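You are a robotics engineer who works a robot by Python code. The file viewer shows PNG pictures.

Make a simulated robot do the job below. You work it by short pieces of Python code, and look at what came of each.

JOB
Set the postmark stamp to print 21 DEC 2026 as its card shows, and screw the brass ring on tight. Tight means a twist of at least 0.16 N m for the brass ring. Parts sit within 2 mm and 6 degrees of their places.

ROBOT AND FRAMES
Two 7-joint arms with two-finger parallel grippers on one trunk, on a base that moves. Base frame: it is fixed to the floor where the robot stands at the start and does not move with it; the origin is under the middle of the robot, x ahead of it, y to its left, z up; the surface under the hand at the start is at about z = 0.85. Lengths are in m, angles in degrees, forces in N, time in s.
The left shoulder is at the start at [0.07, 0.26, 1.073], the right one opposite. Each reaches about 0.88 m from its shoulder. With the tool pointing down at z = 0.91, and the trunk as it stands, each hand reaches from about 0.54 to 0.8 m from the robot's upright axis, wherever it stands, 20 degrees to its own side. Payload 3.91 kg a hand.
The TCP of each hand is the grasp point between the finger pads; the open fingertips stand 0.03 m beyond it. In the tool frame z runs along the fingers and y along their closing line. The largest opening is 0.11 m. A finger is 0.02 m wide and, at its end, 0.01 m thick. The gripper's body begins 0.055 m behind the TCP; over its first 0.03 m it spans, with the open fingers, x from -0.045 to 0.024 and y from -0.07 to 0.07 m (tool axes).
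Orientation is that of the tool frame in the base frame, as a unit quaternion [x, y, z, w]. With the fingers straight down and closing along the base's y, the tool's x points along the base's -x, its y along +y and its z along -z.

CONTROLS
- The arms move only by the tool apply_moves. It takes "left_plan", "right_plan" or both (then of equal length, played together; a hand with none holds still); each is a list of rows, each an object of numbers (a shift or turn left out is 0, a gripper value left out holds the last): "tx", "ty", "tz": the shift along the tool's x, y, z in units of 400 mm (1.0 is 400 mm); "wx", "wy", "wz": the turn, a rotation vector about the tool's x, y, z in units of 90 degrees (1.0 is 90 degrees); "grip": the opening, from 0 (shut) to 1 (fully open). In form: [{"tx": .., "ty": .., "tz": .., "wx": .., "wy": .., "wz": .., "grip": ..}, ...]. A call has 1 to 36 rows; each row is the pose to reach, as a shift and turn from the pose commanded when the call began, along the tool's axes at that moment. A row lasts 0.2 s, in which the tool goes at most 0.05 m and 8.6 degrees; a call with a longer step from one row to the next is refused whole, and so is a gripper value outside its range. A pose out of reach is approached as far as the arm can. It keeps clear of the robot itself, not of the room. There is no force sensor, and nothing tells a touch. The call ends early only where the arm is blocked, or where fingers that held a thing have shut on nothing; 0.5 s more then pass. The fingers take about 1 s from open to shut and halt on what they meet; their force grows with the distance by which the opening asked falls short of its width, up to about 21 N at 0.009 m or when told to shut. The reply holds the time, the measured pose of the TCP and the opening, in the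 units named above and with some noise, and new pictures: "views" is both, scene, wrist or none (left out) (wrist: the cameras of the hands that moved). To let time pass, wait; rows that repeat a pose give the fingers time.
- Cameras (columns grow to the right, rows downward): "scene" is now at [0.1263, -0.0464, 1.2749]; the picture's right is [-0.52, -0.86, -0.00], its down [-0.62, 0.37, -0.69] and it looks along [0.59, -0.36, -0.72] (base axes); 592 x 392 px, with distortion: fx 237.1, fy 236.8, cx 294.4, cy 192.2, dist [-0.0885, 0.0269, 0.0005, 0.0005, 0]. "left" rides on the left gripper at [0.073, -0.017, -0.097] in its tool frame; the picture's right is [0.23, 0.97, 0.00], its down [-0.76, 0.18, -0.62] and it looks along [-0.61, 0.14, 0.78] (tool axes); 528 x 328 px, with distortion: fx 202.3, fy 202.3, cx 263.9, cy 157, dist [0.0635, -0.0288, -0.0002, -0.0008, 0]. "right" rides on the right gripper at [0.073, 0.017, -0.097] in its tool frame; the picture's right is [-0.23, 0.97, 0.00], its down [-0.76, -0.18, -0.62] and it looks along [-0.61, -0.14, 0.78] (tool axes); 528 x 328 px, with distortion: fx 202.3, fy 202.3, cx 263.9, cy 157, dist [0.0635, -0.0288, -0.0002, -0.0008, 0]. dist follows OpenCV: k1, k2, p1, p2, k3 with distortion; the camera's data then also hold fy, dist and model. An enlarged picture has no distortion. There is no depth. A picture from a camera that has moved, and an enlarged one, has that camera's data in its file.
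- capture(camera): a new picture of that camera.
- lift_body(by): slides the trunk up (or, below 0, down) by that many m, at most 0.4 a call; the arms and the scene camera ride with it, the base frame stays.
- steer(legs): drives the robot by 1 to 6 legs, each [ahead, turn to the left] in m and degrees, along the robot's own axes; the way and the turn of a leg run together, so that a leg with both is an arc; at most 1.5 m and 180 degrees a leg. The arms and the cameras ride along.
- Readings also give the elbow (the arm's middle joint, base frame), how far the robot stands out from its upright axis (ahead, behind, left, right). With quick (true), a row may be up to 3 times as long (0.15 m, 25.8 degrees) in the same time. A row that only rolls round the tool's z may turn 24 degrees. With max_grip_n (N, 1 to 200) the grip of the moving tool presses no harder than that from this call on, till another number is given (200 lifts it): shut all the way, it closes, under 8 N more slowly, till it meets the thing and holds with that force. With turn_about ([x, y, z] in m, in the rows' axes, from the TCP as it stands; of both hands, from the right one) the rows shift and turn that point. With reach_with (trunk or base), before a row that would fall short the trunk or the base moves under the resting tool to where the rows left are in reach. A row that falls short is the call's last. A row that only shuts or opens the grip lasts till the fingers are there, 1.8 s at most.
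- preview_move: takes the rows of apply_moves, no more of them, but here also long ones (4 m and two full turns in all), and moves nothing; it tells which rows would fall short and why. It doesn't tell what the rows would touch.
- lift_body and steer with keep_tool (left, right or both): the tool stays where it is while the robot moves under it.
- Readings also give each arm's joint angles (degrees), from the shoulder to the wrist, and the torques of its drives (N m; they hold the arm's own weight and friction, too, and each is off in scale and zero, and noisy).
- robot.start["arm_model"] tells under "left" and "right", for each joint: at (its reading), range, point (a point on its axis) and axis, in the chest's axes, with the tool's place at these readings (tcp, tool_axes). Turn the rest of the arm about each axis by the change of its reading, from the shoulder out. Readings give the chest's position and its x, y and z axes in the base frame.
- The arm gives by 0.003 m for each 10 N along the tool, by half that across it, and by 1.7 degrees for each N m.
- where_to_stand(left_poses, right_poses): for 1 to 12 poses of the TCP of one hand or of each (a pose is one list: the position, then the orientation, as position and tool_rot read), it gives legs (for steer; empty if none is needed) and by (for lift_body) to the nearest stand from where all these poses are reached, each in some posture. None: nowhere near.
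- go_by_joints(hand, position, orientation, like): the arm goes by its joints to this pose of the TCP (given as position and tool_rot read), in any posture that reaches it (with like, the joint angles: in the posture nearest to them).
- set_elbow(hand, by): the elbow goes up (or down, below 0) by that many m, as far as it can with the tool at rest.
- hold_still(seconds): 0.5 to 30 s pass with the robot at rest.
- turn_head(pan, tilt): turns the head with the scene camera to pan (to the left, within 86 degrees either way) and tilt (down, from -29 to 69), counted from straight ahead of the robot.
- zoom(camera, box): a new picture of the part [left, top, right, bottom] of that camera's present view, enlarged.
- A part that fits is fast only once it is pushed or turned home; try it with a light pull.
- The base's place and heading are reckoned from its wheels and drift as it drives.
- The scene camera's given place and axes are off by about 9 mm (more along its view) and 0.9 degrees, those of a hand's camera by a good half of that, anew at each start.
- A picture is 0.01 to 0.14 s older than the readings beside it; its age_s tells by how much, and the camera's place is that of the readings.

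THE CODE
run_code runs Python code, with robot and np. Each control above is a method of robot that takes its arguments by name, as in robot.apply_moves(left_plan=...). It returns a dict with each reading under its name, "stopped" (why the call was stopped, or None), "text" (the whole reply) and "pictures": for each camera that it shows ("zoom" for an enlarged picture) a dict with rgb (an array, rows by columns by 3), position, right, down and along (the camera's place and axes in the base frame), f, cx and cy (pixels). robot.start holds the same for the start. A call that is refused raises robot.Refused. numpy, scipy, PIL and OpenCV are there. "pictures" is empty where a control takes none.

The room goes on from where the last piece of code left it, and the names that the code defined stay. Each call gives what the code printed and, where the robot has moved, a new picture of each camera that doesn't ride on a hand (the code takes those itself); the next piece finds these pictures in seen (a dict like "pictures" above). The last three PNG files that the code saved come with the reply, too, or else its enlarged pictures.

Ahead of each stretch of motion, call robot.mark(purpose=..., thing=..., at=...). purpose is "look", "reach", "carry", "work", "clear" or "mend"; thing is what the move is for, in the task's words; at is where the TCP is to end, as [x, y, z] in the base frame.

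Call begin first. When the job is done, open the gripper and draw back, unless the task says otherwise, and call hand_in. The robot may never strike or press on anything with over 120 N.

Request:
begin()

```text
The code runs in /workdir/runs/start0.
t: 0.0
left_position: [0.4548, -0.0503, 1.2751]
left_tool_rot: [0.0, 1.0, 0.0, 0.0]
left_finger_gap: 0.11
left_joint angles: [160.3, -16.3, -143.6, 58.5, -7.2, 96.2, -147.7]
left_joint torques: [14.23, 11.31, -0.98, -7.23, -0.13, -0.1, -0.06]
left_elbow: [0.2146, 0.1348, 1.4009]
right_position: [0.3531, -0.4424, 1.1716]
right_tool_rot: [-0.001, 1.0, 0.0, 0.0]
right_finger_gap: 0.1101
right_joint angles: [0.0, 146.7, 17.2, 105.8, -82.4, 58.1, 119.4]
right_joint torques: [8.3, 9.29, 4.66, -4.84, -0.09, -0.02, -0.02]
right_elbow: [0.0969, -0.4598, 1.3947]
trunk travel left (down, up): [-0.583, 0.357]
robot x, y, heading: [0.0011, 0.0017, 0.2]
stands out: [0.507, 0.284, 0.33, 0.54]
chest position: [0.0005, 0.0001, 1.0727]
chest axes: [[1.0, 0.0, -0.0001], [0.0, 1.0, 0.0002], [0.0001, -0.0002, 1.0]]
head pan, tilt: [-31.2, 46.3]
at 0 s; pictures: scene
```

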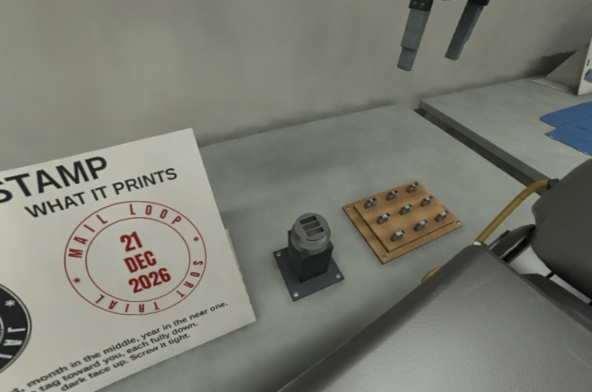

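```python
from PIL import Image
import cv2
def save(p,name):
    Image.fromarray(p['rgb'].astype(np.uint8)).save(name)
print(robot.start.keys())
print(robot.start['arm_model'])
s=robot.start['pictures']['scene']
print({k:v for k,v in s.items() if k!='rgb'})
r=robot.zoom(camera='scene',box=[270,195,360,305]); save(r['pictures']['zoom'],'z1.png')
print({k:v for k,v in r['pictures']['zoom'].items() if k!='rgb'}, r['pictures']['zoom']['rgb'].shape)
r=robot.zoom(camera='scene',box=[335,165,475,275]); save(r['pictures']['zoom'],'z2.png')
r=robot.zoom(camera='scene',box=[0,120,280,392]); save(r['pictures']['zoom'],'z3.png')
```

```text
dict_keys(['stopped', 'text', 't', 'left_position', 'left_tool_rot', 'left_finger_gap', 'left_joint angles', 'left_joint torques', 'left_elbow', 'right_position', 'right_tool_rot', 'right_finger_gap', 'right_joint angles', 'right_joint torques', 'right_elbow', 'trunk travel left (down, up)', 'robot x, y, heading', 'stands out', 'chest position', 'chest axes', 'head pan, tilt', 'pictures', 'arm_model'])
{'left': {'at': [160.33, -16.34, -143.59, 58.5, -7.19, 96.2, -147.69], 'range': [[-66.0, 170.0], [-23.0, 147.0], [-147.0, 147.0], [2.0, 144.0], [-84.0, 84.0], [-115.0, 115.0], [-172.0, 172.0]], 'point': [[0.0699, 0.188, 0.0], [0.0699, 0.2604, 0.0], [0.1065, 0.2285, 0.1026], [0.2138, 0.1363, 0.3287], [0.389, -0.0087, 0.3844], [0.4541, -0.0499, 0.3928], [0.4541, -0.0499, 0.3378]], 'axis': [[0.0, -1.0, 0.0002], [-0.9417, 0.0001, 0.3365], [-0.3229, 0.2812, -0.9037], [0.6352, 0.7722, 0.0133], [0.0913, -0.0579, -0.9941], [0.5343, 0.8453, -0.0002], [0.0, 0.0002, 1.0]], 'slides': [False, False, False, False, False, False, False], 'tcp': [0.4541, -0.0499, 0.2028], 'tool_axes': [[-1.0, -0.0002, 0.0], [-0.0002, 1.0, -0.0002], [0.0, -0.0002, -1.0]]}, 'right':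 {'at': [0.04, 146.68, 17.24, 105.8, -82.37, 58.06, 119.38], 'range': [[-66.0, 170.0], [-23.0, 147.0], [-147.0, 147.0], [2.0, 144.0], [-84.0, 84.0], [-115.0, 115.0], [-172.0, 172.0]], 'point': [[0.0699, -0.1876, 0.0001], [0.0699, -0.2599, 0.0001], [0.0698, -0.3223, 0.095], [0.0992, -0.46, 0.3214], [0.3205, -0.3843, 0.3315], [0.3528, -0.4417, 0.2905], [0.3528, -0.4417, 0.2355]], 'axis': [[0.0, -1.0, 0.0002], [-1.0, 0.0, -0.0009], [-0.0007, -0.5492, 0.8357], [-0.2968, 0.7982, 0.5242], [0.2594, -0.461, 0.8487], [0.8715, 0.4904, 0.0], [0.0001, -0.0001, -1.0]], 'slides': [False, False, False, False, False, False, False], 'tcp': [0.3528, -0.4417, 0.1005], 'tool_axes': [[-1.0, 0.0002, -0.0001], [0.0002, 1.0, -0.0001], [0.0001, -0.0001, -1.0]]}}
{'position': array([ 0.1263, -0.0464,  1.2749]), 'right': array([-5.179e-01, -8.554e-01, -1.000e-04]), 'down': array([-0.6189,  0.3749, -0.6902]), 'along': array([ 0.5905, -0.3574, -0.7236]), 'f': 237.1, 'cx': 294.4, 'cy': 192.2, 'fy': 236.8, 'dist': array([-0.0885,  0.0269,  0.0005,  0.0005,  0.    ]), 'model': 'radial', 'age_s': 0.111}
{'position': array([ 0.1263, -0.0464,  1.2749]), 'right': array([-5.179e-01, -8.554e-01, -1.000e-04]), 'down': array([-0.6189,  0.3749, -0.6902]), 'along': array([ 0.5905, -0.3574, -0.7236]), 'f': 824.3, 'cx': 222.3, 'cy': -10.0, 'age_s': 0.111} (393, 592, 3)
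at 0 s; pictures: z1.png, z2.png, z3.png
```

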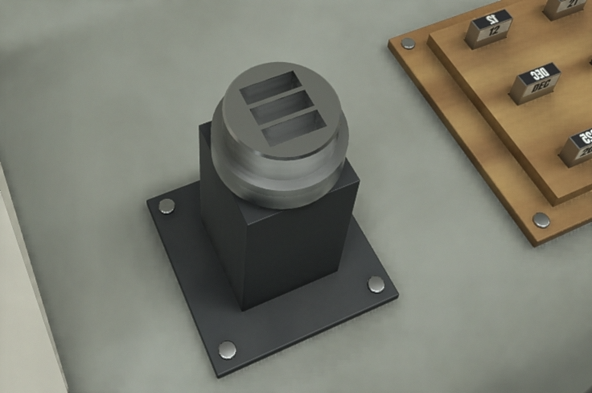

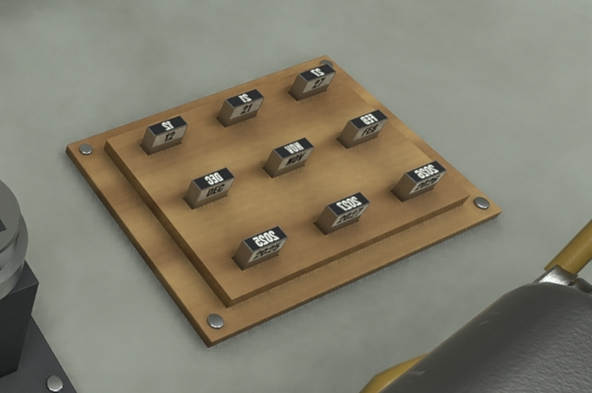

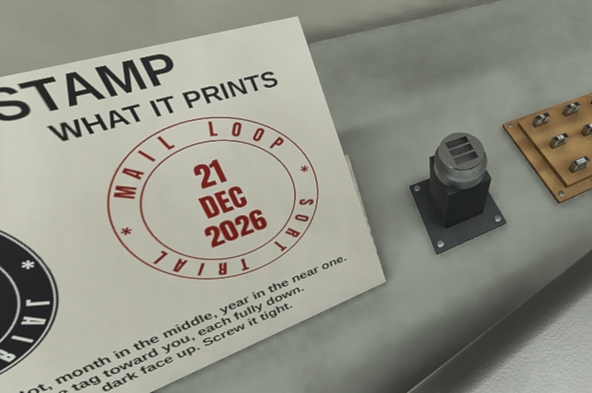

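```python
S0=robot.start['pictures']['scene']
Z={}
for n,b in dict(stamp=[282,205,342,255],rack=[350,170,460,250],rackA=[360,175,425,215],rackB=[385,205,452,248]).items():
    Z[n]=robot.zoom(camera='scene',box=b)['pictures']['zoom']
robot.mark(purpose='look',thing='card and brass ring',at=[0.4548,-0.0503,1.2751])
r=robot.turn_head(pan=10,tilt=46)
print(r['text'])
S1=r['pictures']['scene']
save(Z['rackA'],'z1.png');save(Z['rackB'],'z2.png')
```

```text
t: 1.5
left_position: [0.4548, -0.0503, 1.2751]
left_tool_rot: [0.0, 1.0, 0.0, 0.0]
left_finger_gap: 0.11
left_joint angles: [160.3, -16.3, -143.6, 58.5, -7.2, 96.2, -147.7]
left_joint torques: [14.33, 11.99, -0.9, -7.45, -0.02, -0.04, -0.16]
left_elbow: [0.2146, 0.1348, 1.4009]
right_position: [0.3531, -0.4424, 1.1716]
right_tool_rot: [-0.001, 1.0, 0.0, 0.0]
right_finger_gap: 0.1101
right_joint angles: [0.0, 146.7, 17.2, 105.8, -82.4, 58.1, 119.4]
right_joint torques: [8.32, 9.66, 4.79, -5.27, -0.09, 0.05, 0.01]
right_elbow: [0.0969, -0.4598, 1.3947]
trunk travel left (down, up): [-0.583, 0.357]
robot x, y, heading: [0.0011, 0.0017, 0.2]
stands out: [0.507, 0.284, 0.33, 0.54]
chest position: [0.0005, 0.0001, 1.0727]
chest axes: [[1.0, 0.0, -0.0001], [0.0, 1.0, 0.0002], [0.0001, -0.0002, 1.0]]
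head pan, tilt: [10.0, 45.9]
at 1 s; pictures: scene, z1.png, z2.png
```

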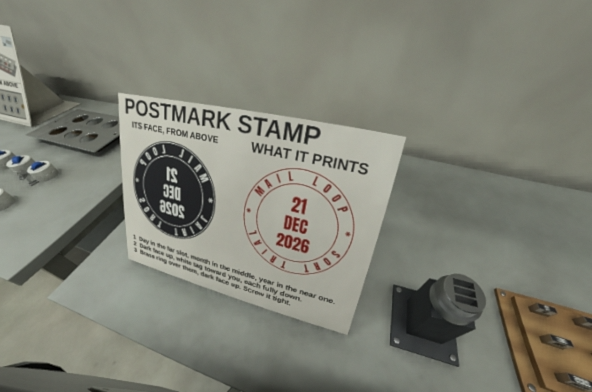

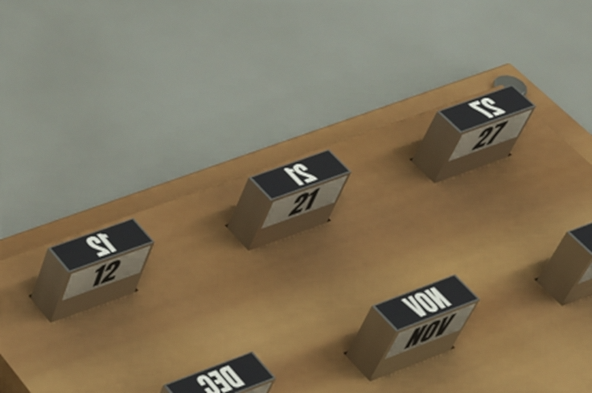

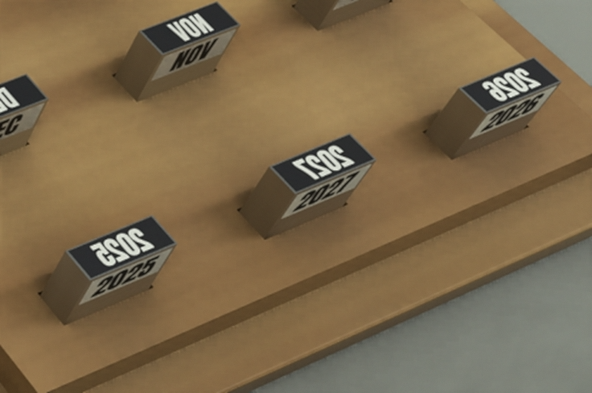

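```python
r=robot.zoom(camera='scene',box=[110,130,360,320]); save(r['pictures']['zoom'],'z1.png')
Z['stamp2']=robot.zoom(camera='scene',box=[415,262,505,332])['pictures']['zoom']
Z['stamp2w']=robot.zoom(camera='scene',box=[375,255,505,375])['pictures']['zoom']
Z['rack2']=robot.zoom(camera='scene',box=[485,280,592,392])['pictures']['zoom']
L0=robot.capture(camera='left')['pictures']['left']; save(L0,'z2.png')
R0=robot.capture(camera='right')['pictures']['right']; save(R0,'z3.png')
for p in (S1,L0,R0): print({k:v for k,v in p.items() if k!='rgb'})
```

```text
{'position': array([0.1382, 0.0153, 1.2756]), 'right': array([ 1.740e-01, -9.847e-01, -2.000e-04]), 'down': array([-0.7073, -0.1248, -0.6958]), 'along': array([ 0.6852,  0.1213, -0.7182]), 'f': 237.1, 'cx': 294.4, 'cy': 192.2, 'fy': 236.8, 'dist': array([-0.0885,  0.0269,  0.0005,  0.0005,  0.    ]), 'model': 'radial', 'age_s': 0.094}
{'position': array([ 0.3827, -0.0668,  1.3728]), 'right': array([-2.262e-01,  9.741e-01, -7.000e-04]), 'down': array([0.7619, 0.1774, 0.6228]), 'along': array([ 0.6068,  0.1403, -0.7824]), 'f': 202.3, 'cx': 263.9, 'cy': 157.0, 'fy': 202.3, 'dist': array([ 0.0635, -0.0288, -0.0002, -0.0008,  0.    ]), 'model': 'radial', 'age_s': 0.093}
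{'position': array([ 0.2792, -0.4241,  1.2689]), 'right': array([ 2.285e-01,  9.735e-01, -3.000e-04]), 'down': array([ 0.7611, -0.1784,  0.6237]), 'along': array([ 0.6072, -0.1427, -0.7817]), 'f': 202.3, 'cx': 263.9, 'cy': 157.0, 'fy': 202.3, 'dist': array([ 0.0635, -0.0288, -0.0002, -0.0008,  0.    ]), 'model': 'radial', 'age_s': 0.101}
at 1 s; pictures: z1.png, z2.png, z3.png
```

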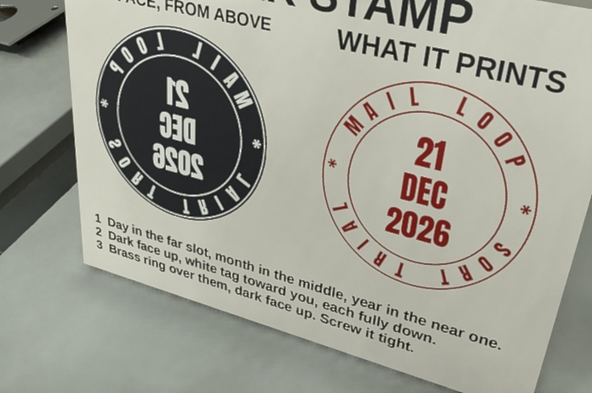

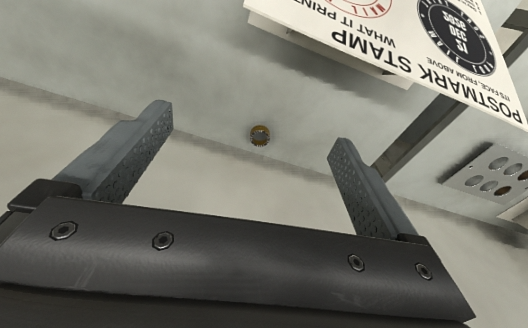

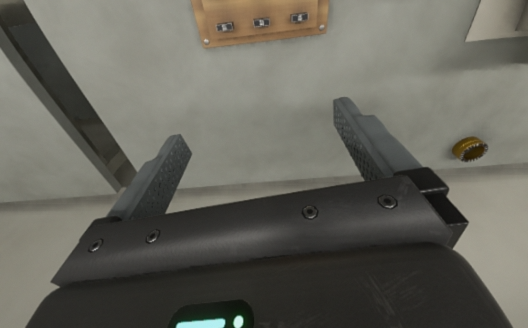

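```python
def ray(p,u,v):
    if 'dist' in p:
        K=np.array([[p['f'],0,p['cx']],[0,p.get('fy',p['f']),p['cy']],[0,0,1]])
        x,y=cv2.undistortPointsIter(np.array([[[u,v]]],float),K,np.array(p['dist']),None,None,(3,50,1e-9))[0,0]
    else:
        x,y=(u-p['cx'])/p['f'],(v-p['cy'])/p['f']
    d=p['along']+x*p['right']+y*p['down']
    return np.array(p['position']),d/np.linalg.norm(d)
def onz(p,u,v,z):
    o,d=ray(p,u,v); return o+d*(z-o[2])/d[2]
def tri(obs):
    A=np.zeros((3,3));b=np.zeros(3);rs=[ray(*o) for o in obs]
    for o,d in rs:
        M=np.eye(3)-np.outer(d,d);A+=M;b+=M@o
    X=np.linalg.solve(A,b)
    return X,[round(float(np.linalg.norm(np.cross(X-o,d))),4) for o,d in rs]
def proj(p,X):
    X=np.atleast_2d(X)-p['position']
    z=X@p['along'];x=X@p['right']/z;y=X@p['down']/z
    if 'dist' in p:
        k1,k2,p1,p2,k3=p['dist'];r2=x*x+y*y;g=1+k1*r2+k2*r2**2+k3*r2**3
        x,y=x*g+2*p1*x*y+p2*(r2+2*x*x),y*g+p1*(r2+2*y*y)+2*p2*x*y
    return np.c_[p['cx']+p['f']*x,p['cy']+p.get('fy',p['f'])*y]
np.set_printoptions(precision=4,suppress=True,linewidth=150)
Z['ringL']=robot.zoom(camera='left',box=[230,115,290,155])['pictures']['zoom']; save(Z['ringL'],'z1.png')
Z['ringR']=robot.zoom(camera='right',box=[435,125,505,175])['pictures']['zoom']; save(Z['ringR'],'z2.png')
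Z['rackR']=robot.zoom(camera='right',box=[190,0,340,60])['pictures']['zoom']; save(Z['rackR'],'z3.png')
print(tri([(L0,260,135),(R0,470,150)]))
print('stamp',tri([(S0,311,226),(S1,465,294)]))
print('card corners',tri([(S0,192,128),(S1,406,137)]),tri([(S0,256,320),(S1,348,334)]))
print(onz(S1,127,261,.85),onz(S1,348,334,.85))
print('21',tri([(S0,393,192),(R0,262,23)]))
```

```text
(array([ 0.6963, -0.0038,  0.8601]), [0.0046, 0.0046])
stamp (array([ 0.2664, -0.1572,  1.0188]), [0.0045, 0.0045])
card corners (array([ 0.3774, -0.0672,  1.1375]), [0.0024, 0.0024]) (array([ 0.2377, -0.0478,  0.8936]), [0.0037, 0.0037])
[0.2944 0.3872 0.85  ] [ 0.2449 -0.0535  0.85  ]
21 (array([ 0.3205, -0.4333,  0.8875]), [0.0057, 0.0057])
at 1 s; pictures: z1.png, z2.png, z3.png
```

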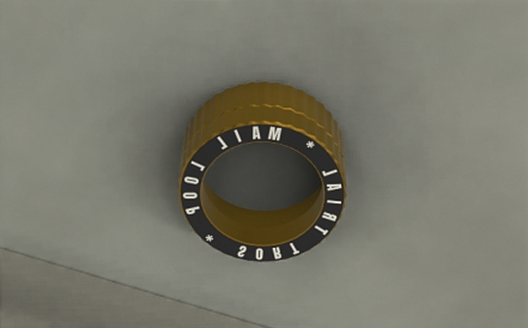

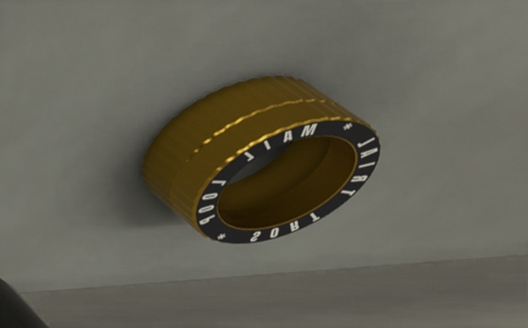

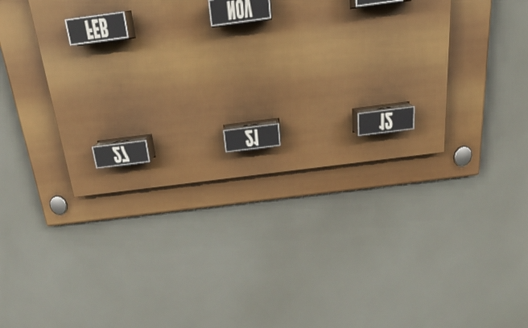

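```python
Zs=dict(S0); Zs={k:v for k,v in S0.items() if k not in('dist','fy','rgb')}; Zs.update(f=824.3,cx=222.3,cy=-10.0)
for u,v in [(146,201),(219,375),(399,293)]: print('plate',onz(Zs,u,v,.854))
for u,v in [(244,310),(338,269)]: print('col',onz(Zs,u,v,.854))
for z in (.93,.95,.97,.99,1.0,1.02): print(z,onz(Zs,281,110,z),onz(Zs,247,224,z),onz(Zs,359,180,z))
save(Z['stamp'],'z1.png');save(Z['stamp2'],'z2.png');save(Z['rack'],'z3.png')
for n in Z: print(n,Z[n]['f'],Z[n]['cx'],Z[n]['cy'])
```

```text
plate [ 0.3507 -0.1316  0.854 ]
plate [ 0.2484 -0.1184  0.854 ]
plate [ 0.2348 -0.2199  0.854 ]
col [ 0.2692 -0.1459  0.854 ]
col [ 0.2619 -0.2005  0.854 ]
0.93 [ 0.3203 -0.1986  0.93  ] [ 0.2761 -0.1501  0.93  ] [ 0.2677 -0.2077  0.93  ]
0.95 [ 0.309  -0.1898  0.95  ] [ 0.2674 -0.1441  0.95  ] [ 0.2595 -0.1984  0.95  ]
0.97 [ 0.2978 -0.181   0.97  ] [ 0.2587 -0.1381  0.97  ] [ 0.2513 -0.189   0.97  ]
0.99 [ 0.2865 -0.1722  0.99  ] [ 0.25   -0.1321  0.99  ] [ 0.2431 -0.1796  0.99  ]
1.0 [ 0.2809 -0.1677  1.    ] [ 0.2457 -0.1291  1.    ] [ 0.239 -0.175  1.   ]
1.02 [ 0.2697 -0.1589  1.02  ] [ 0.237  -0.1231  1.02  ] [ 0.2308 -0.1656  1.02  ]
stamp 1838.3 158.0 -99.4
rack 1114.0 -241.5 109.0
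rackA 2064.9 -575.0 171.4
rackB 1945.3 -752.7 -95.5
stamp2 1190.0 -582.0 -360.9
stamp2w 700.2 -159.4 -188.7
rack2 761.9 -460.2 -298.8
ringL 1665.5 295.9 344.8
ringR 1366.4 -1088.3 209.8
rackR 725.4 259.7 608.7
at 1 s; pictures: z1.png, z2.png, z3.png
```

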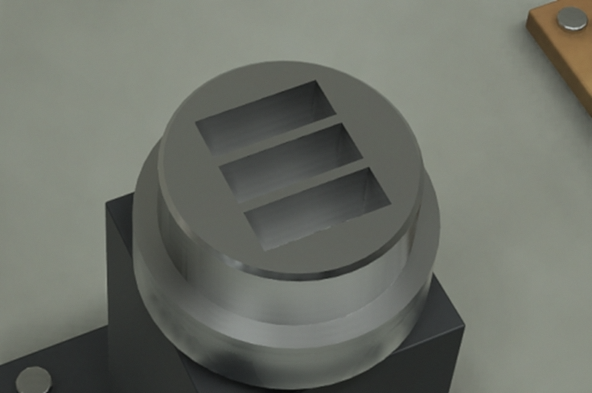

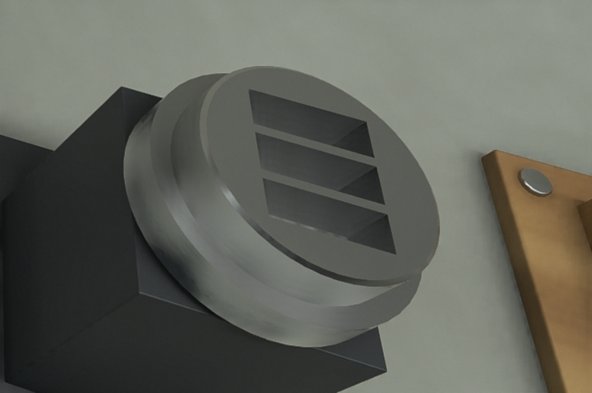

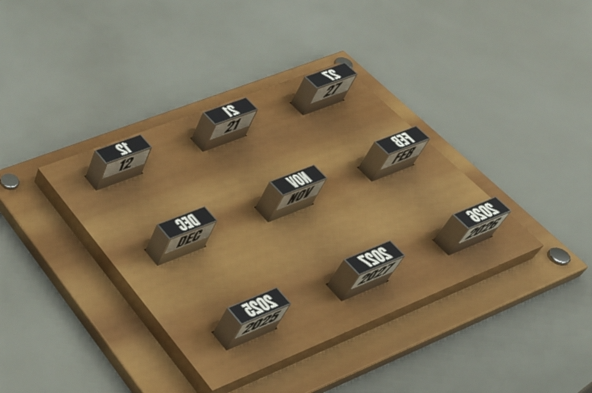

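```python
from scipy.spatial.transform import Rotation as Rot
print('table',onz(S1,47,298,.85),onz(S1,255,390,.85),onz(S0,410,104,.85),onz(S0,530,195,.85),onz(S0,200,147,.85),onz(S1,592,186,.85))
sl=[(195,122),(317,80),(337,114),(212,154),(218,167),(342,123),(363,158),(237,201),(243,213),(369,167),(391,203),(264,250)]
P=np.array([onz(Z['stamp'],u,v,.98) for u,v in sl]);print(P)
for i in range(3):
    q=P[4*i:4*i+4];print(q.mean(0),np.linalg.norm(q[0]-q[1]),np.linalg.norm(q[1]-q[2]),np.degrees(np.arctan2(*(q[0]-q[1])[:2])))
for z in (.88,.89):
  for n,uv in {'21':(232,110),'DEC':(188,222),'2026':(482,211),'12':(125,149),'27':(333,73)}.items(): print(n,onz(Z['rack'],*uv,z))
  for n,uv in {'21':(252,138),'12':(386,121),'27':(121,154)}.items(): print(n,'R',onz(Z['rackR'],*uv,z))
def Rdown(yaw,pitch=0):
    return Rot.from_euler('z',yaw,degrees=True)*Rot.from_euler('y',pitch,degrees=True)*Rot.from_quat([0,1,0,0])
def pose(p,yaw): return list(p)+list(Rdown(yaw).as_quat())
ps=[pose([.293,-.176,1.0],-7),pose([.293,-.176,1.06],-7),pose([.32,-.43,.905],-7),pose([.22,-.47,.905],-7),pose([.28,-.38,.905],-7),pose([.22,-.47,1.0],-7)]
print(robot.where_to_stand(right_poses=ps)['text'])
print(robot.where_to_stand(right_poses=ps+[pose([.696,-.004,.885],20)])['text'])
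print(robot.where_to_stand(right_poses=[pose([.696,-.004,.885],20)])['text'])
print(robot.where_to_stand(left_poses=[pose([.696,-.004,.885],-20)])['text'])
```

```text
table [0.1984 0.4884 0.85  ] [0.1481 0.0743 0.85  ] [ 0.6531 -0.9105  0.85  ] [ 0.1456 -0.7783  0.85  ] [ 0.79   -0.1067  0.85  ] [ 0.7116 -0.7186  0.85  ]
[[ 0.3111 -0.1668  0.98  ]
 [ 0.3072 -0.1936  0.98  ]
 [ 0.2981 -0.1921  0.98  ]
 [ 0.3028 -0.1656  0.98  ]
 [ 0.2996 -0.1649  0.98  ]
 [ 0.2958 -0.1917  0.98  ]
 [ 0.2867 -0.1903  0.98  ]
 [ 0.291  -0.1638  0.98  ]
 [ 0.2881 -0.1633  0.98  ]
 [ 0.2843 -0.1901  0.98  ]
 [ 0.2753 -0.1888  0.98  ]
 [ 0.2791 -0.1621  0.98  ]]
[ 0.3048 -0.1795  0.98  ] 0.02703610114378548 0.009258484633084317 8.208254796300752
[ 0.2932 -0.1777  0.98  ] 0.027054699916636317 0.009182932828751994 8.088643660286298
[ 0.2817 -0.1761  0.98  ] 0.0270653793522387 0.009097945259120863 8.013951305426204
21 [ 0.3279 -0.4393  0.88  ]
DEC [ 0.2895 -0.3694  0.88  ]
2026 [ 0.2254 -0.4874  0.88  ]
12 [ 0.3362 -0.3764  0.88  ]
27 [ 0.3197 -0.5028  0.88  ]
21 R [ 0.3156 -0.4363  0.88  ]
12 R [ 0.323  -0.3766  0.88  ]
27 R [ 0.3079 -0.4961  0.88  ]
21 [ 0.3228 -0.4294  0.89  ]
DEC [ 0.2854 -0.3612  0.89  ]
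2026 [ 0.2229 -0.4762  0.89  ]
12 [ 0.3309 -0.368   0.89  ]
27 [ 0.3148 -0.4913  0.89  ]
21 R [ 0.3146 -0.436   0.89  ]
12 R [ 0.3219 -0.3778  0.89  ]
27 R [ 0.3071 -0.4942  0.89  ]
legs: [[-0.075, 0.0]]
by: 0.0
legs: [[0.0, -71.6], [-0.2372, 0.0], [0.0, 101.6]]
by: 0.0
legs: [[0.075, 0.0], [0.0, 15.0]]
by: 0.0
legs: [[0.075, 0.0], [0.0, -15.0]]
by: 0.0
at 1 s; pictures: scene
```

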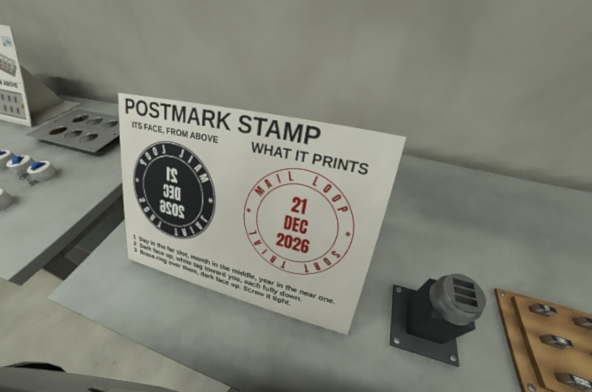

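```python
from scipy.optimize import least_squares
AM=robot.start['arm_model']
def fk(h,q):
    m=AM[h];R=np.eye(3);t=np.zeros(3);pts=[];axs=[]
    for i in range(7):
        p=np.array(m['point'][i]);a=np.array(m['axis'][i]);a=a/np.linalg.norm(a)
        pts.append(R@p+t);axs.append(R@a)
        Ri=Rot.from_rotvec(a*np.radians(q[i]-m['at'][i])).as_matrix()
        t=R@(p-Ri@p)+t;R=R@Ri
    return R@np.array(m['tcp'])+t,R@np.array(m['tool_axes']).T,np.array(pts),np.array(axs)
def ik(h,p,Rm,q0,w=1e-5):
    lo,hi=np.array(AM[h]['range']).T
    def f(q):
        a,b,_,_=fk(h,q)
        return np.r_[a-p,0.2*Rot.from_matrix(b@Rm.T).as_rotvec(),w*(q-q0)]
    s=least_squares(f,np.clip(q0,lo+2.1,hi-2.1),bounds=(lo+2,hi-2),max_nfev=60,x_scale=30)
    return s.x,np.linalg.norm(s.fun[:6])
q0=np.array(AM['right']['at'])
_,_,pts,_=fk('right',q0);print(np.linalg.norm(np.diff(pts,axis=0),axis=1), np.linalg.norm(pts[3]-pts[1]),np.linalg.norm(pts[5]-pts[3]))
def tochest(p,Rm,bx,by,hd,lift):
    Rb=Rot.from_euler('z',hd,degrees=True).as_matrix()
    return Rb.T@(np.array(p)-[bx,by,1.0727+lift]),Rb.T@Rm
T={'st':([.293,-.176,1.01],-7),'stH':([.293,-.176,1.06],-7),'21':([.32,-.43,.905],-7),'26':([.22,-.47,.905],-7),'26H':([.22,-.47,1.0],-7)}
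for bx,hd,lift in [(0,0,0),(0,0,.15),(0,0,.3),(-.1,0,0),(-.1,0,.15),(-.15,0,.1)]:
    print(bx,hd,lift)
    for n,(p,y) in T.items():
        pc,Rc=tochest(p,Rdown(y).as_matrix(),bx,0,hd,lift)
        q,e=ik('right',pc,Rc,q0);print('  ',n,q.round(0),round(e,4),(fk('right',q)[2][3]+[bx,0,1.0727+lift]).round(3))
for bx,hd,lift in [(0,0,0),(0,10,0),(0,20,0),(0,20,.1),(0,30,0),(0,30,.15)]:
  for y in (-7,30,60):
    pc,Rc=tochest([.696,-.004,.89],Rdown(y).as_matrix(),bx,0,hd,lift)
    q,e=ik('right',pc,Rc,q0);print(bx,hd,lift,y,q.round(0),round(e,4),(Rot.from_euler('z',hd,degrees=True).apply(fk('right',q)[2][3])+[bx,0,1.0727+lift]).round(3))
```

```text
[0.0723 0.1136 0.2666 0.2341 0.0776 0.055 ] 0.37964745488413326 0.25613016222225765
0 0 0
   st [-48. 145.  82. 127. -82.  51. 170.] 0.1141 [ 0.317 -0.452  1.288]
   stH [-37. 145.  80. 125. -82.  58. 170.] 0.1006 [ 0.273 -0.452  1.33 ]
   21 [-16. 122.  14. 141. -63.  16. 160.] 0.0 [ 0.155 -0.578  1.261]
   26 [ -2. 145. -39. 142. -25.  16. 136.] 0.0234 [ 0.105 -0.493  1.371]
   26H [ 20. 145. -24. 142. -49.  35. 140.] 0.0081 [-0.006 -0.487  1.367]
0 0 0.15
   st [-49. 145.  30. 142. -27.   6. 170.] 0.1065 [ 0.329 -0.464  1.411]
   stH [-37. 145.  29. 142. -28.  18. 170.] 0.1134 [ 0.285 -0.464  1.46 ]
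   21 [-50. 119.  15. 135. -49. -11. 155.] 0.0 [ 0.236 -0.585  1.326]
   26 [-42. 135. -35. 142.  -3. -20. 133.] 0.0015 [ 0.258 -0.541  1.396]
   26H [-20. 145. -44. 142.  -9.   3. 134.] 0.0217 [ 0.193 -0.494  1.495]
0 0 0.3
   st [-64. 145.  22. 142. -19. -15. 170.] 0.1015 [ 0.367 -0.468  1.486]
   stH [-64. 145.  27. 142. -23. -13. 170.] 0.0893 [ 0.368 -0.466  1.487]
   21 [ 19.  64. -42. 115. -82. -31. 133.] 0.0 [ 0.153 -0.59   1.205]
   26 [-20.  75. -18. 124. -64. -32. 123.] 0.0 [ 0.061 -0.623  1.262]
   26H [-22.  96. -18. 138. -56. -24. 137.] 0.0 [ 0.11  -0.637  1.392]
-0.1 0 0
   st [-54. 145.  82. 118. -82.  39. 170.] 0.0669 [ 0.236 -0.452  1.263]
   stH [-46. 145.  80. 117. -82.  45. 170.] 0.0603 [ 0.207 -0.452  1.299]
   21 [-32. 131.  22. 121. -57.  20. 153.] 0.0 [ 0.13  -0.538  1.275]
   26 [ -9. 117.   8. 135. -69.  17. 149.] 0.0 [ 0.028 -0.596  1.239]
   26H [  1. 124.  11. 131. -74.  33. 146.] 0.0 [-0.005 -0.569  1.292]
-0.1 0 0.15
   st [-64. 145.  62. 124. -60.  18. 170.] 0.0769 [ 0.269 -0.455  1.352]
   stH [-64. 145.  75. 122. -73.  26. 170.] 0.0757 [ 0.267 -0.452  1.359]
   21 [-57. 130.  22. 117. -45.   2. 152.] 0.0 [ 0.196 -0.543  1.337]
   26 [-42. 113.  10. 130. -53.  -7. 145.] 0.0 [ 0.095 -0.607  1.315]
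   26H [-19. 114.   8. 135. -65.   7. 149.] 0.0 [ 0.05  -0.605  1.36 ]
-0.15 0 0.1
   st [-64. 145.  73. 117. -72.  23. 170.] 0.0569 [ 0.218 -0.453  1.308]
   stH [-64. 145.  84. 115. -82.  28. 170.] 0.0523 [ 0.216 -0.452  1.313]
   21 [-53. 134.  24. 110. -48.  12. 151.] 0.0 [ 0.154 -0.522  1.317]
   26 [-39. 120.  14. 125. -54.   4. 147.] 0.0 [ 0.064 -0.585  1.306]
   26H [-21. 122.  14. 126. -63.  17. 148.] 0.0 [ 0.024 -0.577  1.355]
0 0 0 -7 [-64. 145.  61. 104. -34.   9. 170.] 0.2151 [ 0.369 -0.455  1.202]
0 0 0 30 [-64. 145.  61. 104. -34.   9. 135.] 0.215 [ 0.369 -0.455  1.202]
0 0 0 60 [-64. 145.  61. 104. -34.   9. 105.] 0.215 [ 0.369 -0.455  1.202]
0 10 0 -7 [-64. 145.  60.  97. -45.  13. 170.] 0.1424 [ 0.442 -0.384  1.202]
0 10 0 30 [-64. 145.  60.  98. -44.  13. 138.] 0.1414 [ 0.442 -0.384  1.202]
0 10 0 60 [-64. 145.  60.  98. -44.  13. 108.] 0.1414 [ 0.442 -0.384  1.202]
0 20 0 -7 [-64. 145.  59.  89. -58.  19. 170.] 0.0747 [ 0.503 -0.302  1.201]
0 20 0 30 [-64. 145.  59.  91. -57.  17. 139.] 0.0728 [ 0.503 -0.302  1.201]
0 20 0 60 [-64. 145.  59.  91. -57.  17. 109.] 0.0728 [ 0.503 -0.302  1.201]
0 20 0.1 -7 [-64. 145.  42.  95. -39.  15. 170.] 0.103 [ 0.504 -0.306  1.293]
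0 20 0.1 30 [-64. 145.  42.  97. -38.  12. 143.] 0.098 [ 0.504 -0.306  1.293]
0 20 0.1 60 [-64. 145.  42.  97. -38.  12. 113.] 0.098 [ 0.504 -0.306  1.293]
0 30 0 -7 [-64. 145.  55.  82. -72.  24. 170.] 0.0114 [ 0.548 -0.21   1.199]
0 30 0 30 [-64. 145.  55.  83. -71.  23. 136.] 0.0095 [ 0.548 -0.21   1.199]
0 30 0 60 [-64. 145.  55.  83. -71.  23. 106.] 0.0095 [ 0.548 -0.21   1.199]
0 30 0.15 -7 [-64. 145.  28.  92. -35.  19. 170.] 0.0743 [ 0.551 -0.219  1.338]
0 30 0.15 30 [-64. 145.  27.  95. -32.  13. 148.] 0.0555 [ 0.551 -0.219  1.338]
0 30 0.15 60 [-64. 145.  27.  95. -32.  13. 118.] 0.0555 [ 0.551 -0.219  1.338]
at 1 s; pictures: none, as the robot has not moved
```

```python
c1,e=tri([(S0,192,128),(S1,406,137),(L0,243,8)]);print(c1,e)
c2=onz(S1,118,93,c1[2]);print(c2, onz(L0,527,130,c1[2]))
print('support',onz(L0,248,22,.855),onz(L0,408,89,.855))
print('back edge',onz(L0,20,85,.85),onz(L0,300,178,.85),onz(R0,200,189,.85),onz(R0,510,162,.85))
b1=onz(S1,348,334,.855);b2=onz(S1,127,261,.855)
card=np.array([(b1*(1-a)+b2*a)*(1-b)+(c1*(1-a)+c2*a)*b for a in np.linspace(0,1,23) for b in np.linspace(0,1,15)])
def segd(P,a,b):
    t=np.clip((P-a)@(b-a)/((b-a)@(b-a)),0,1);return np.linalg.norm(P-a-np.outer(t,b-a),axis=1).min()
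def armpts(h,q,bx,by,hd,lift):
    p,R,pts,_=fk(h,q);return Rot.from_euler('z',hd,degrees=True).apply(np.vstack([pts,p]))+[bx,by,1.0727+lift]
def clear(W): return np.array([segd(card,W[i],W[j]) for i,j in ((1,3),(3,4),(4,5),(5,7))])
def arc(d,t):
    a=np.radians(t);return d*np.sin(a)/a,d*(1-np.cos(a))/a
T={'stH':([.293,-.176,1.05],-7),'st':([.293,-.176,1.0],-7),'21H':([.32,-.43,1.0],-7),'21':([.32,-.43,.905],-7),'26':([.22,-.48,.905],-7),'ringH':([.696,-.004,1.05],-7),'ring':([.696,-.004,.885],-7)}
for d,hd,lift in [(-.1,-60,.15),(-.1,-60,.22),(-.1,-70,.2),(-.12,-80,.2)]:
    bx,by=arc(d,hd);print(d,hd,lift,round(bx,3),round(by,3))
    q=np.array(AM['left']['at'])
    for n,(p,y) in T.items():
        pc,Rc=tochest(p,Rdown(y).as_matrix(),bx,by,hd,lift)
        q,e=ik('left',pc,Rc,q);W=armpts('left',q,bx,by,hd,lift);print('  ',n,q.round(0),round(e,4),W[3].round(3),clear(W).round(3))
```

```text
[ 0.3999 -0.076   1.1249] [0.007, 0.0033, 0.0079]
[0.4558 0.3664 1.1249] [0.446  0.3218 1.1249]
support [ 0.438  -0.0886  0.855 ] [0.4878 0.3313 0.855 ]
back edge [ 0.702  -0.6214  0.85  ] [0.8527 0.175  0.85  ] [ 0.6806 -0.7156  0.85  ] [0.7684 0.1238 0.85  ]
-0.1 -60 0.15 -0.083 0.048
   stH [ 142.   18. -145.  137.  -35.   14. -116.] 0.0 [ 0.389 -0.045  1.493] [0.25  0.236 0.186 0.122]
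   st [ 132.   18. -145.  137.  -36.    5. -116.] 0.0 [ 0.407 -0.082  1.451] [0.237 0.202 0.16  0.116]
   21H [ 118.   -2. -145.   78.  -39.   38. -134.] 0.0 [ 0.327 -0.197  1.375] [0.23  0.287 0.357 0.362]
   21 [ 106.   -2. -145.   73.  -39.   30. -136.] 0.0 [ 0.336 -0.218  1.304] [0.194 0.238 0.342 0.362]
   26 [ 103.  -16. -143.   61.  -41.   36. -131.] 0.0 [ 0.252 -0.251  1.28 ] [0.223 0.276 0.418 0.426]
   ringH [ 140.   68. -145.  104.  -82.    1. -170.] 0.0992 [0.536 0.184 1.33 ] [0.166 0.23  0.219 0.213]
   ring [ 113.   64. -145.   96.  -63.   -6. -170.] 0.0939 [0.554 0.132 1.271] [0.128 0.184 0.203 0.217]
-0.1 -60 0.22 -0.083 0.048
   stH [ 129.   18. -145.  137.  -37.    1. -116.] 0.0 [ 0.413 -0.095  1.502] [0.284 0.241 0.186 0.122]
   st [ 119.   17. -145.  134.  -39.   -6. -117.] 0.0 [ 0.427 -0.121  1.451] [0.267 0.206 0.16  0.116]
   21H [ 109.   -2. -145.   75.  -39.   32. -135.] 0.0 [ 0.335 -0.213  1.394] [0.262 0.307 0.363 0.362]
   21 [  97.   -3. -145.   66.  -39.   26. -139.] 0.0 [ 0.335 -0.228  1.313] [0.219 0.251 0.347 0.362]
   26 [  93.  -17. -145.   52.  -42.   33. -134.] 0.0 [ 0.245 -0.256  1.287] [0.247 0.287 0.422 0.426]
   ringH [ 130.   68. -145.  102.  -76.   -3. -170.] 0.0954 [0.544 0.17  1.377] [0.22  0.26  0.225 0.217]
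   ring [ 100.   60. -145.   87.  -51.   -4. -170.] 0.0927 [0.557 0.1   1.305] [0.175 0.198 0.212 0.226]
-0.1 -70 0.2 -0.077 0.054
   stH [ 132.   30. -145.  142.  -44.    5. -112.] 0.0137 [ 0.447 -0.112  1.48 ] [0.254 0.245 0.192 0.128]
   st [ 122.   30. -145.  142.  -45.   -7. -112.] 0.0064 [ 0.456 -0.144  1.432] [0.238 0.21  0.163 0.119]
   21H [ 115.   12. -145.   88.  -41.   25. -131.] 0.0 [ 0.369 -0.231  1.405] [0.244 0.318 0.366 0.362]
   21 [ 103.   11. -145.   82.  -39.   19. -134.] 0.0 [ 0.37  -0.253  1.329] [0.212 0.272 0.35  0.362]
   26 [  99.   -2. -141.   71.  -42.   24. -128.] 0.0 [ 0.287 -0.288  1.31 ] [0.233 0.303 0.425 0.426]
   ringH [ 133.   80. -145.  100.  -82.   -9. -170.] 0.1222 [0.566 0.128 1.313] [0.172 0.234 0.226 0.226]
   ring [ 108.   77. -145.   96.  -63.  -13. -170.] 0.101 [0.57  0.103 1.28 ] [0.153 0.198 0.21  0.217]
-0.12 -80 0.2 -0.085 0.071
   stH [ 134.   47. -145.  142.  -55.    9. -115.] 0.0324 [ 0.483 -0.116  1.44 ] [0.238 0.248 0.199 0.137]
   st [ 123.   47. -145.  142.  -54.   -3. -115.] 0.0244 [ 0.487 -0.144  1.398] [0.221 0.212 0.17  0.129]
   21H [ 115.   28. -142.   94.  -49.   19. -134.] 0.0 [ 0.397 -0.241  1.397] [0.236 0.316 0.368 0.362]
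   21 [ 103.   26. -143.   89.  -43.   13. -135.] 0.0 [ 0.393 -0.265  1.328] [0.21  0.277 0.355 0.362]
   26 [ 100.   13. -138.   79.  -46.   17. -128.] 0.0 [ 0.311 -0.308  1.314] [0.233 0.312 0.431 0.426]
   ringH [ 125.   86. -145.   90.  -82.  -15. -170.] 0.1728 [0.563 0.062 1.278] [0.151 0.211 0.23  0.23 ]
   ring [ -58.  119.  -48.   84.   20.   20. -170.] 0.0 [ 0.547 -0.04   1.342] [0.188 0.233 0.259 0.289]
at 1 s; pictures: none, as the robot has not moved
```

```python
def fkb(h,Q):
    m=AM[h];N=len(Q);R=np.tile(np.eye(3),(N,1,1));t=np.zeros((N,3));pts=[];axs=[]
    for i in range(7):
        p=np.array(m['point'][i]);a=np.array(m['axis'][i]);a=a/np.linalg.norm(a)
        pts.append(R@p+t);axs.append(R@a)
        Ri=Rot.from_rotvec(np.outer(np.radians(Q[:,i]-m['at'][i]),a)).as_matrix()
        t=np.einsum('nij,nj->ni',R,p-Ri@p)+t;R=R@Ri
    return R@np.array(m['tcp'])+t,R@np.array(m['tool_axes']).T,np.stack(pts,1),np.stack(axs,1)
def ikall(h,p,Rm,N=200,mar=4,free7=False,Q=None,it=40):
    lo,hi=np.array(AM[h]['range']).T;lo=lo+mar;hi=hi-mar
    if free7: lo[6]=-400;hi[6]=400
    if Q is None: Q=np.random.default_rng(0).uniform(lo,hi,(N,7))
    for k in range(it):
        a,R,P,A=fkb(h,Q)
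        e=np.c_[p-a,.25*Rot.from_matrix(Rm@R.transpose(0,2,1)).as_rotvec()]
        J=np.concatenate([np.cross(A,a[:,None]-P),.25*A],2).transpose(0,2,1)
        for _ in range(2):
            dq=np.einsum('nji,nj->ni',J,np.linalg.solve(J@J.transpose(0,2,1)+1e-4*np.eye(6),e[...,None])[...,0])
            blk=((Q<=lo+1e-6)&(dq<0))|((Q>=hi-1e-6)&(dq>0));J=J*(~blk)[:,None,:]
        dq=np.degrees(dq);dq*=np.minimum(1,25/(np.abs(dq).max(1,keepdims=True)+1e-9))
        Q=np.clip(Q+dq,lo,hi)
    Q=Q[np.linalg.norm(e,axis=1)<5e-4]
    if free7: Q[:,6]=(Q[:,6]+180)%360-180
    return Q
def summ(h,p,y,bx,by,hd,lift):
    pc,Rc=tochest(p,Rdown(y).as_matrix(),bx,by,hd,lift)
    Q=ikall(h,pc,Rc,free7=True);lo,hi=np.array(AM[h]['range']).T;out=[]
    if len(Q)==0: return ' none'
    mg=np.minimum(Q-lo,hi-Q)[:,:6].min(1)
    for f in (0,1):
        for sgn in (0,1):
            m=((Q[:,1]>90)==f)&((Q[:,2]>0)==sgn)
            if m.any():
                i=np.where(m)[0][mg[m].argmax()];W=armpts(h,Q[i],bx,by,hd,lift)
                out.append(f"\n      {Q[i].round(0)} m{mg[i]:.0f} el{W[3].round(2)} cl{clear(W)[:2].min():.2f}")
    return ''.join(out)
for h,bx,by,hd,lift,names in [('left',-.083,.048,-60,.2,['st','21','26','ring']),('left',-.055,.02,-40,.2,['st','21','26','ring']),('right',-.055,.02,-40,.2,['st','21','26']),('right',-.075,0,0,.0,['st','21','26']),('right',0,0,0,.3,['st','21','26']),('right',0,0,22,.15,['st','21','26','ring']),('right',0,0,35,.33,['st','21','26','ring'])]:
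    print(h,bx,by,hd,lift)
    for n in names: print('  ',n,summ(h,*T[n],bx,by,hd,lift))
```

```text
left -0.083 0.048 -60 0.2
   st 
      [ 116.   25. -132.  135.  -52.   -3. -116.] m9 el[ 0.46 -0.1   1.41] cl0.20
   21 
      [  92.    3. -124.   63.  -60.   17. -153.] m23 el[ 0.36 -0.22  1.27] cl0.18
   26 
      [  86.  -14. -116.   40.  -70.   17. -159.] m9 el[ 0.26 -0.25  1.24] cl0.22
   ring 
      [  89.   70. -118.   72.  -62.    8.  147.] m22 el[0.55 0.16 1.26] cl0.14
      [  91.   25.  122.   73.   58.   11. -137.] m25 el[ 0.5  -0.08  1.26] cl0.14
left -0.055 0.02 -40 0.2
   st 
      [ 107.    7. -115.  123.  -62.    3. -124.] m21 el[ 0.46 -0.05  1.37] cl0.19
   21  none
   26  none
   ring 
      [  89.   40. -122.   62.  -61.   14.  149.] m23 el[0.54 0.15 1.25] cl0.13
      [  90.    3.  123.   63.   60.   14. -126.] m24 el[ 0.48 -0.03  1.25] cl0.13
right -0.055 0.02 -40 0.2
   st 
      [ 100.  -12. -104.  100.  -73.    7.  169.] m11 el[ 0.18 -0.37  1.33] cl0.21
   21 
      [  93.    6. -122.   76.  -60.   11.  129.] m24 el[ 0.11 -0.48  1.28] cl0.36
   26 
      [  95.   23. -122.   94.  -59.    3.  128.] m25 el[ 0.03 -0.55  1.29] cl0.44
right -0.075 0 0 0.0
   st 
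      [ 154.   19. -134.  134.  -38.   33. -156.] m10 el[ 0.17 -0.36  1.39] cl0.23
   21 
      [ 141.   61. -138.  126.  -76.   17.  154.] m8 el[ 0.14 -0.58  1.21] cl0.36
      [137.  -4. 131. 127.  36.  20. 162.] m16 el[ 0.27 -0.26  1.33] cl0.30
      [-30. 126.  25. 126. -63.  18. 155.] m18 el[ 0.14 -0.56  1.26] cl0.36
   26 
      [157.  18. 137. 137.   4.  14. 142.] m7 el[ 0.16 -0.4   1.39] cl0.38
      [ -6. 137. -19. 137. -39.  15. 146.] m7 el[ 0.05 -0.53  1.34] cl0.38
      [  1. 111.   4. 138. -76.  17. 148.] m6 el[ 0.02 -0.61  1.21] cl0.38
right 0 0 0 0.3
   st  none
   21 
      [  64.   69. -106.  117.  -57.  -25.  138.] m27 el[ 0.21 -0.6   1.29] cl0.39
      [ 78.  -5. 125. 116.  62. -26. 168.] m18 el[ 0.44 -0.25  1.28] cl0.24
   26 
      [-22.  77. -17. 122. -62. -31. 121.] m22 el[ 0.06 -0.63  1.27] cl0.45
      [ 73.  12. 127. 122.  70. -32. 143.] m14 el[ 0.41 -0.36  1.25] cl0.31
right 0 0 22 0.15
   st  none
   21  none
   26  none
   ring 
      [  96.   18. -126.   63.  -61.   20.  167.] m21 el[ 0.54 -0.16  1.24] cl0.15
      [ 100.  -14.  139.   66.   50.   26. -118.] m8 el[ 0.48 -0.01  1.27] cl0.13
right 0 0 35 0.33
   st  none
   21 
      [135.  88. 120. 117.  16. -25. 126.] m27 el[ 0.42 -0.48  1.38] cl0.35
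      [-36.  92. -69. 117.  16. -25. 126.] m27 el[ 0.42 -0.48  1.38] cl0.35
   26 
      [ -16.   83. -114.  112.   43.  -23.  115.] m32 el[ 0.39 -0.5   1.33] cl0.35
      [   3.   -2.  125.  113.   -5. -109.  -79.] m6 el[ 0.22 -0.18  1.02] cl0.16
      [137.  97.  97. 112.  39. -23. 114.] m32 el[ 0.38 -0.51  1.34] cl0.35
   ring 
      [  72.   33. -115.   57.  -53.    5.  161.] m31 el[ 0.57 -0.15  1.29] cl0.22
      [ 33.   5.   7.  58.  51. -91. -17.] m24 el[ 0.42 -0.07  1.1 ] cl0.01
at 1 s; pictures: none, as the robot has not moved
```

```python
T['stH']=([.293,-.176,1.08],-7);T['st']=([.293,-.176,1.0],-7);T['21']=([.32,-.43,.91],-7);T['26']=([.222,-.48,.91],-7);T['ring']=([.696,-.004,.885],50);T['ringH']=([.696,-.004,1.06],50)
for bx,by,hd,lift in [(-.117,.034,-62,.17),(-.125,.025,-63,.16),(-.13,.03,-68,.16)]:
    print(bx,by,hd,lift)
    for n in ['stH','st','21','26','ring','ringH']: print('  ',n,summ('left',*T[n],bx,by,hd,lift))
print(robot.where_to_stand(left_poses=[pose(*T[n]) for n in ['stH','st','21','26','ring']])['text'])
```

```text
-0.117 0.034 -62 0.17
   stH 
      [ 141.   31. -141.  139.  -47.   15. -121.] m5 el[ 0.41 -0.02  1.49] cl0.26
      [ -61.  137.   77.  140.  -78.   18. -119.] m4 el[ 0.48 -0.03  1.38] cl0.21
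   st 
      [ 126.   31. -140.  138.  -49.    1. -121.] m6 el[ 0.44 -0.07  1.42] cl0.20
      [ -62.  143.   54.  139.  -62.    2. -121.] m4 el[ 0.47 -0.06  1.38] cl0.19
   21 
      [  97.   11. -123.   71.  -61.   17. -153.] m23 el[ 0.36 -0.21  1.27] cl0.18
   26 
      [  95.   -4. -123.   60.  -63.   21. -148.] m19 el[ 0.28 -0.26  1.26] cl0.22
   ring 
      [  91.   73. -116.   64.  -68.   11. -165.] m16 el[0.52 0.14 1.23] cl0.11
      [ 95.  33. 122.  67.  59.  17. -81.] m25 el[ 0.49 -0.07  1.25] cl0.13
      [ -62.  124.   -6.   75.  -20.   30. -133.] m4 el[0.52 0.07 1.32] cl0.17
      [ -62.  121.    0.   74.  -28.   29. -138.] m4 el[0.52 0.08 1.31] cl0.16
   ringH 
      [123.  29. 115.  77.  54.  36. -90.] m30 el[ 0.46 -0.05  1.4 ] cl0.23
      [ -33.  122.   -0.   76.  -59.   34. -153.] m25 el[0.49 0.13 1.39] cl0.22
      [ -33.  122.    1.   75.  -60.   34. -154.] m24 el[0.49 0.13 1.39] cl0.22
-0.125 0.025 -63 0.16
   stH  none
   st  none
   21 
      [  99.   15. -123.   75.  -62.   16. -152.] m22 el[ 0.37 -0.22  1.27] cl0.17
   26 
      [  98.    0. -124.   67.  -61.   20. -145.] m23 el[ 0.29 -0.27  1.27] cl0.22
   ring 
      [  93.   75. -116.   62.  -69.   11. -168.] m15 el[0.52 0.13 1.23] cl0.10
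      [ 97.  36. 122.  66.  58.  19. -83.] m25 el[ 0.49 -0.07  1.25] cl0.12
      [ -58.  120.   -4.   73.  -27.   30. -139.] m8 el[0.51 0.07 1.3 ] cl0.16
      [ -59.  116.    5.   72.  -37.   28. -145.] m7 el[0.51 0.09 1.29] cl0.15
   ringH 
      [127.  32. 116.  76.  50.  40. -93.] m31 el[ 0.45 -0.04  1.4 ] cl0.22
      [ -30.  122.   -6.   74.  -59.   37. -155.] m25 el[0.48 0.12 1.39] cl0.22
      [ -31.  119.    2.   72.  -67.   33. -159.] m17 el[0.49 0.12 1.37] cl0.21
-0.13 0.03 -68 0.16
   stH  none
   st  none
   21 
      [ 100.   22. -124.   81.  -61.   14. -150.] m23 el[ 0.38 -0.22  1.28] cl0.18
   26 
      [  99.    8. -124.   73.  -60.   17. -142.] m23 el[ 0.3  -0.28  1.27] cl0.22
   ring 
      [  97.   82. -120.   63.  -69.   11. -169.] m15 el[0.51 0.13 1.23] cl0.10
      [ 99.  43. 122.  68.  56.  20. -86.] m25 el[ 0.49 -0.07  1.26] cl0.13
      [ -50.  114.  -12.   73.  -29.   30. -141.] m16 el[0.51 0.07 1.3 ] cl0.16
      [ -51.  107.    3.   70.  -45.   25. -152.] m15 el[0.51 0.1  1.28] cl0.14
   ringH 
      [131.  37. 112.  77.  47.  41. -97.] m35 el[ 0.45 -0.05  1.41] cl0.23
      [ -20.  123.  -24.   77.  -50.   40. -152.] m24 el[0.47 0.1  1.41] cl0.22
      [ -19.  111.    1.   68.  -79.   25. -168.] m5 el[0.49 0.13 1.35] cl0.19
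legs: [[0.0, 63.4], [-0.1677, 0.0], [0.0, -93.4]]
by: 0.0
at 1 s; pictures: scene
```

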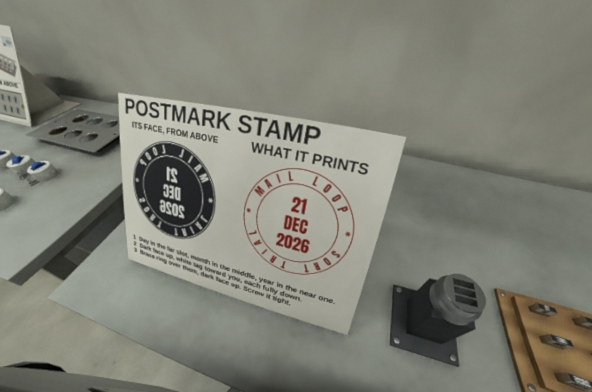

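```python
for d,hd,lift in [(-.15,-66,.15),(-.165,-70,.15),(-.16,-64,.15)]:
    bx,by=arc(d,hd);print(d,round(bx,3),round(by,3),hd,lift)
    for n in ['stH','st','21','26','ring','ringH']: print('  ',n,summ('left',*T[n],bx,by,hd,lift).split('\n')[:2])
```

```text
-0.15 -0.119 0.077 -66 0.15
   stH ['', '      [ 141.   35. -136.  134.  -54.   21. -122.] m10 el[ 0.42 -0.    1.46] cl0.25']
   st ['', '      [ 127.   35. -137.  134.  -53.    7. -122.] m10 el[ 0.44 -0.05  1.4 ] cl0.20']
   21 ['', '      [  99.   11. -126.   64.  -62.   22. -155.] m21 el[ 0.34 -0.2   1.26] cl0.17']
   26 ['', '      [  96.   -4. -125.   49.  -65.   27. -153.] m19 el[ 0.25 -0.25  1.24] cl0.22']
   ring ['', '      [  95.   74. -117.   64.  -71.   11. -163.] m13 el[0.53 0.15 1.22] cl0.10']
   ringH ['', '      [128.  31. 116.  77.  48.  41. -90.] m31 el[ 0.45 -0.02  1.4 ] cl0.22']
-0.165 -0.127 0.089 -70 0.15
   stH ['', '      [ 142.   40. -137.  135.  -58.   21. -123.] m9 el[ 0.43 -0.    1.45] cl0.25']
   st ['', '      [ 128.   41. -138.  135.  -56.    7. -123.] m9 el[ 0.44 -0.04  1.39] cl0.20']
   21 ['', '      [  99.   16. -127.   66.  -61.   22. -155.] m20 el[ 0.35 -0.21  1.26] cl0.17']
   26 ['', '      [  97.    1. -127.   54.  -63.   27. -150.] m20 el[ 0.26 -0.25  1.25] cl0.22']
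   ring ['', '      [ 107.   77. -135.   64.  -66.   15. -162.] m12 el[0.52 0.14 1.23] cl0.11']
   ringH ['', '      [131.  35. 115.  76.  45.  43. -92.] m32 el[ 0.45 -0.02  1.41] cl0.22']
-0.16 -0.129 0.08 -64 0.15
   stH ['', '      [ 129.   40. -118.  130.  -70.   21. -126.] m14 el[0.44 0.   1.41] cl0.23']
   st ['', '      [ 120.   38. -125.  131.  -63.    8. -125.] m13 el[ 0.45 -0.03  1.37] cl0.19']
   21 ['', '      [  98.    7. -128.   57.  -62.   26. -159.] m19 el[ 0.32 -0.2   1.26] cl0.18']
   26 ['', '      [  96.   -9. -132.   43.  -62.   34. -154.] m14 el[ 0.22 -0.24  1.24] cl0.24']
   ring ['', '      [  96.   69. -121.   58.  -69.   15. -164.] m15 el[0.52 0.14 1.22] cl0.10']
   ringH ['', '      [127.  31. 120.  72.  48.  44. -87.] m27 el[ 0.44 -0.01  1.4 ] cl0.22']
at 1 s; pictures: none, as the robot has not moved
```

```python
robot.mark(purpose='reach',thing='day slug 21 (stand for rack, stamp and brass ring)',at=[0.012,-0.353,1.455])
r=robot.lift_body(by=0.18);print(r['stopped'],r['left_position'],r['chest position'])
r=robot.steer(legs=[[-0.16,-66]]);print(r['text'])
r=robot.turn_head(pan=32,tilt=48);S2=r['pictures']['scene']
r=robot.capture(camera='left');L1=r['pictures']['left'];save(L1,'z1.png');print(r['text'])
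print({k:v for k,v in L1.items() if k!='rgb'})
```

```text
None [0.4545, -0.0514, 1.4546] [0.001, -0.0, 1.2521]
t: 7.8
left_position: [0.0096, -0.3539, 1.4545]
left_tool_rot: [0.549, 0.836, 0.0, 0.0]
left_finger_gap: 0.11
left_joint angles: [160.3, -16.3, -143.7, 58.4, -6.9, 96.3, -147.4]
left_joint torques: [14.29, 11.8, -0.57, -7.17, -0.02, -0.05, -0.1]
left_elbow: [0.0826, -0.0586, 1.5842]
right_position: [-0.3901, -0.4169, 1.3525]
right_tool_rot: [0.549, 0.836, 0.0, 0.001]
right_finger_gap: 0.1101
right_joint angles: [0.1, 146.8, 17.1, 105.8, -82.3, 58.1, 119.3]
right_joint torques: [7.97, 9.6, 4.79, -5.37, -0.17, 0.05, 0.08]
right_elbow: [-0.5084, -0.1886, 1.5741]
trunk travel left (down, up): [-0.762, 0.178]
robot x, y, heading: [-0.1259, 0.0803, -66.3]
stands out: [0.508, 0.284, 0.331, 0.539]
chest position: [-0.1259, 0.0829, 1.2522]
chest axes: [[0.3975, -0.9176, -0.0006], [0.9176, 0.3975, -0.0001], [0.0003, -0.0006, 1.0]]
head pan, tilt: [10.0, 45.9]
taken
{'position': array([-0.0355, -0.2918,  1.5536]), 'right': array([0.8029, 0.5963, 0.    ]), 'down': array([ 0.4663, -0.6278,  0.6232]), 'along': array([ 0.3716, -0.5004, -0.782 ]), 'f': 202.3, 'cx': 263.9, 'cy': 157.0, 'fy': 202.3, 'dist': array([ 0.0635, -0.0288, -0.0002, -0.0008,  0.    ]), 'model': 'radial', 'age_s': 0.114}
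at 9 s; pictures: scene, z1.png
```

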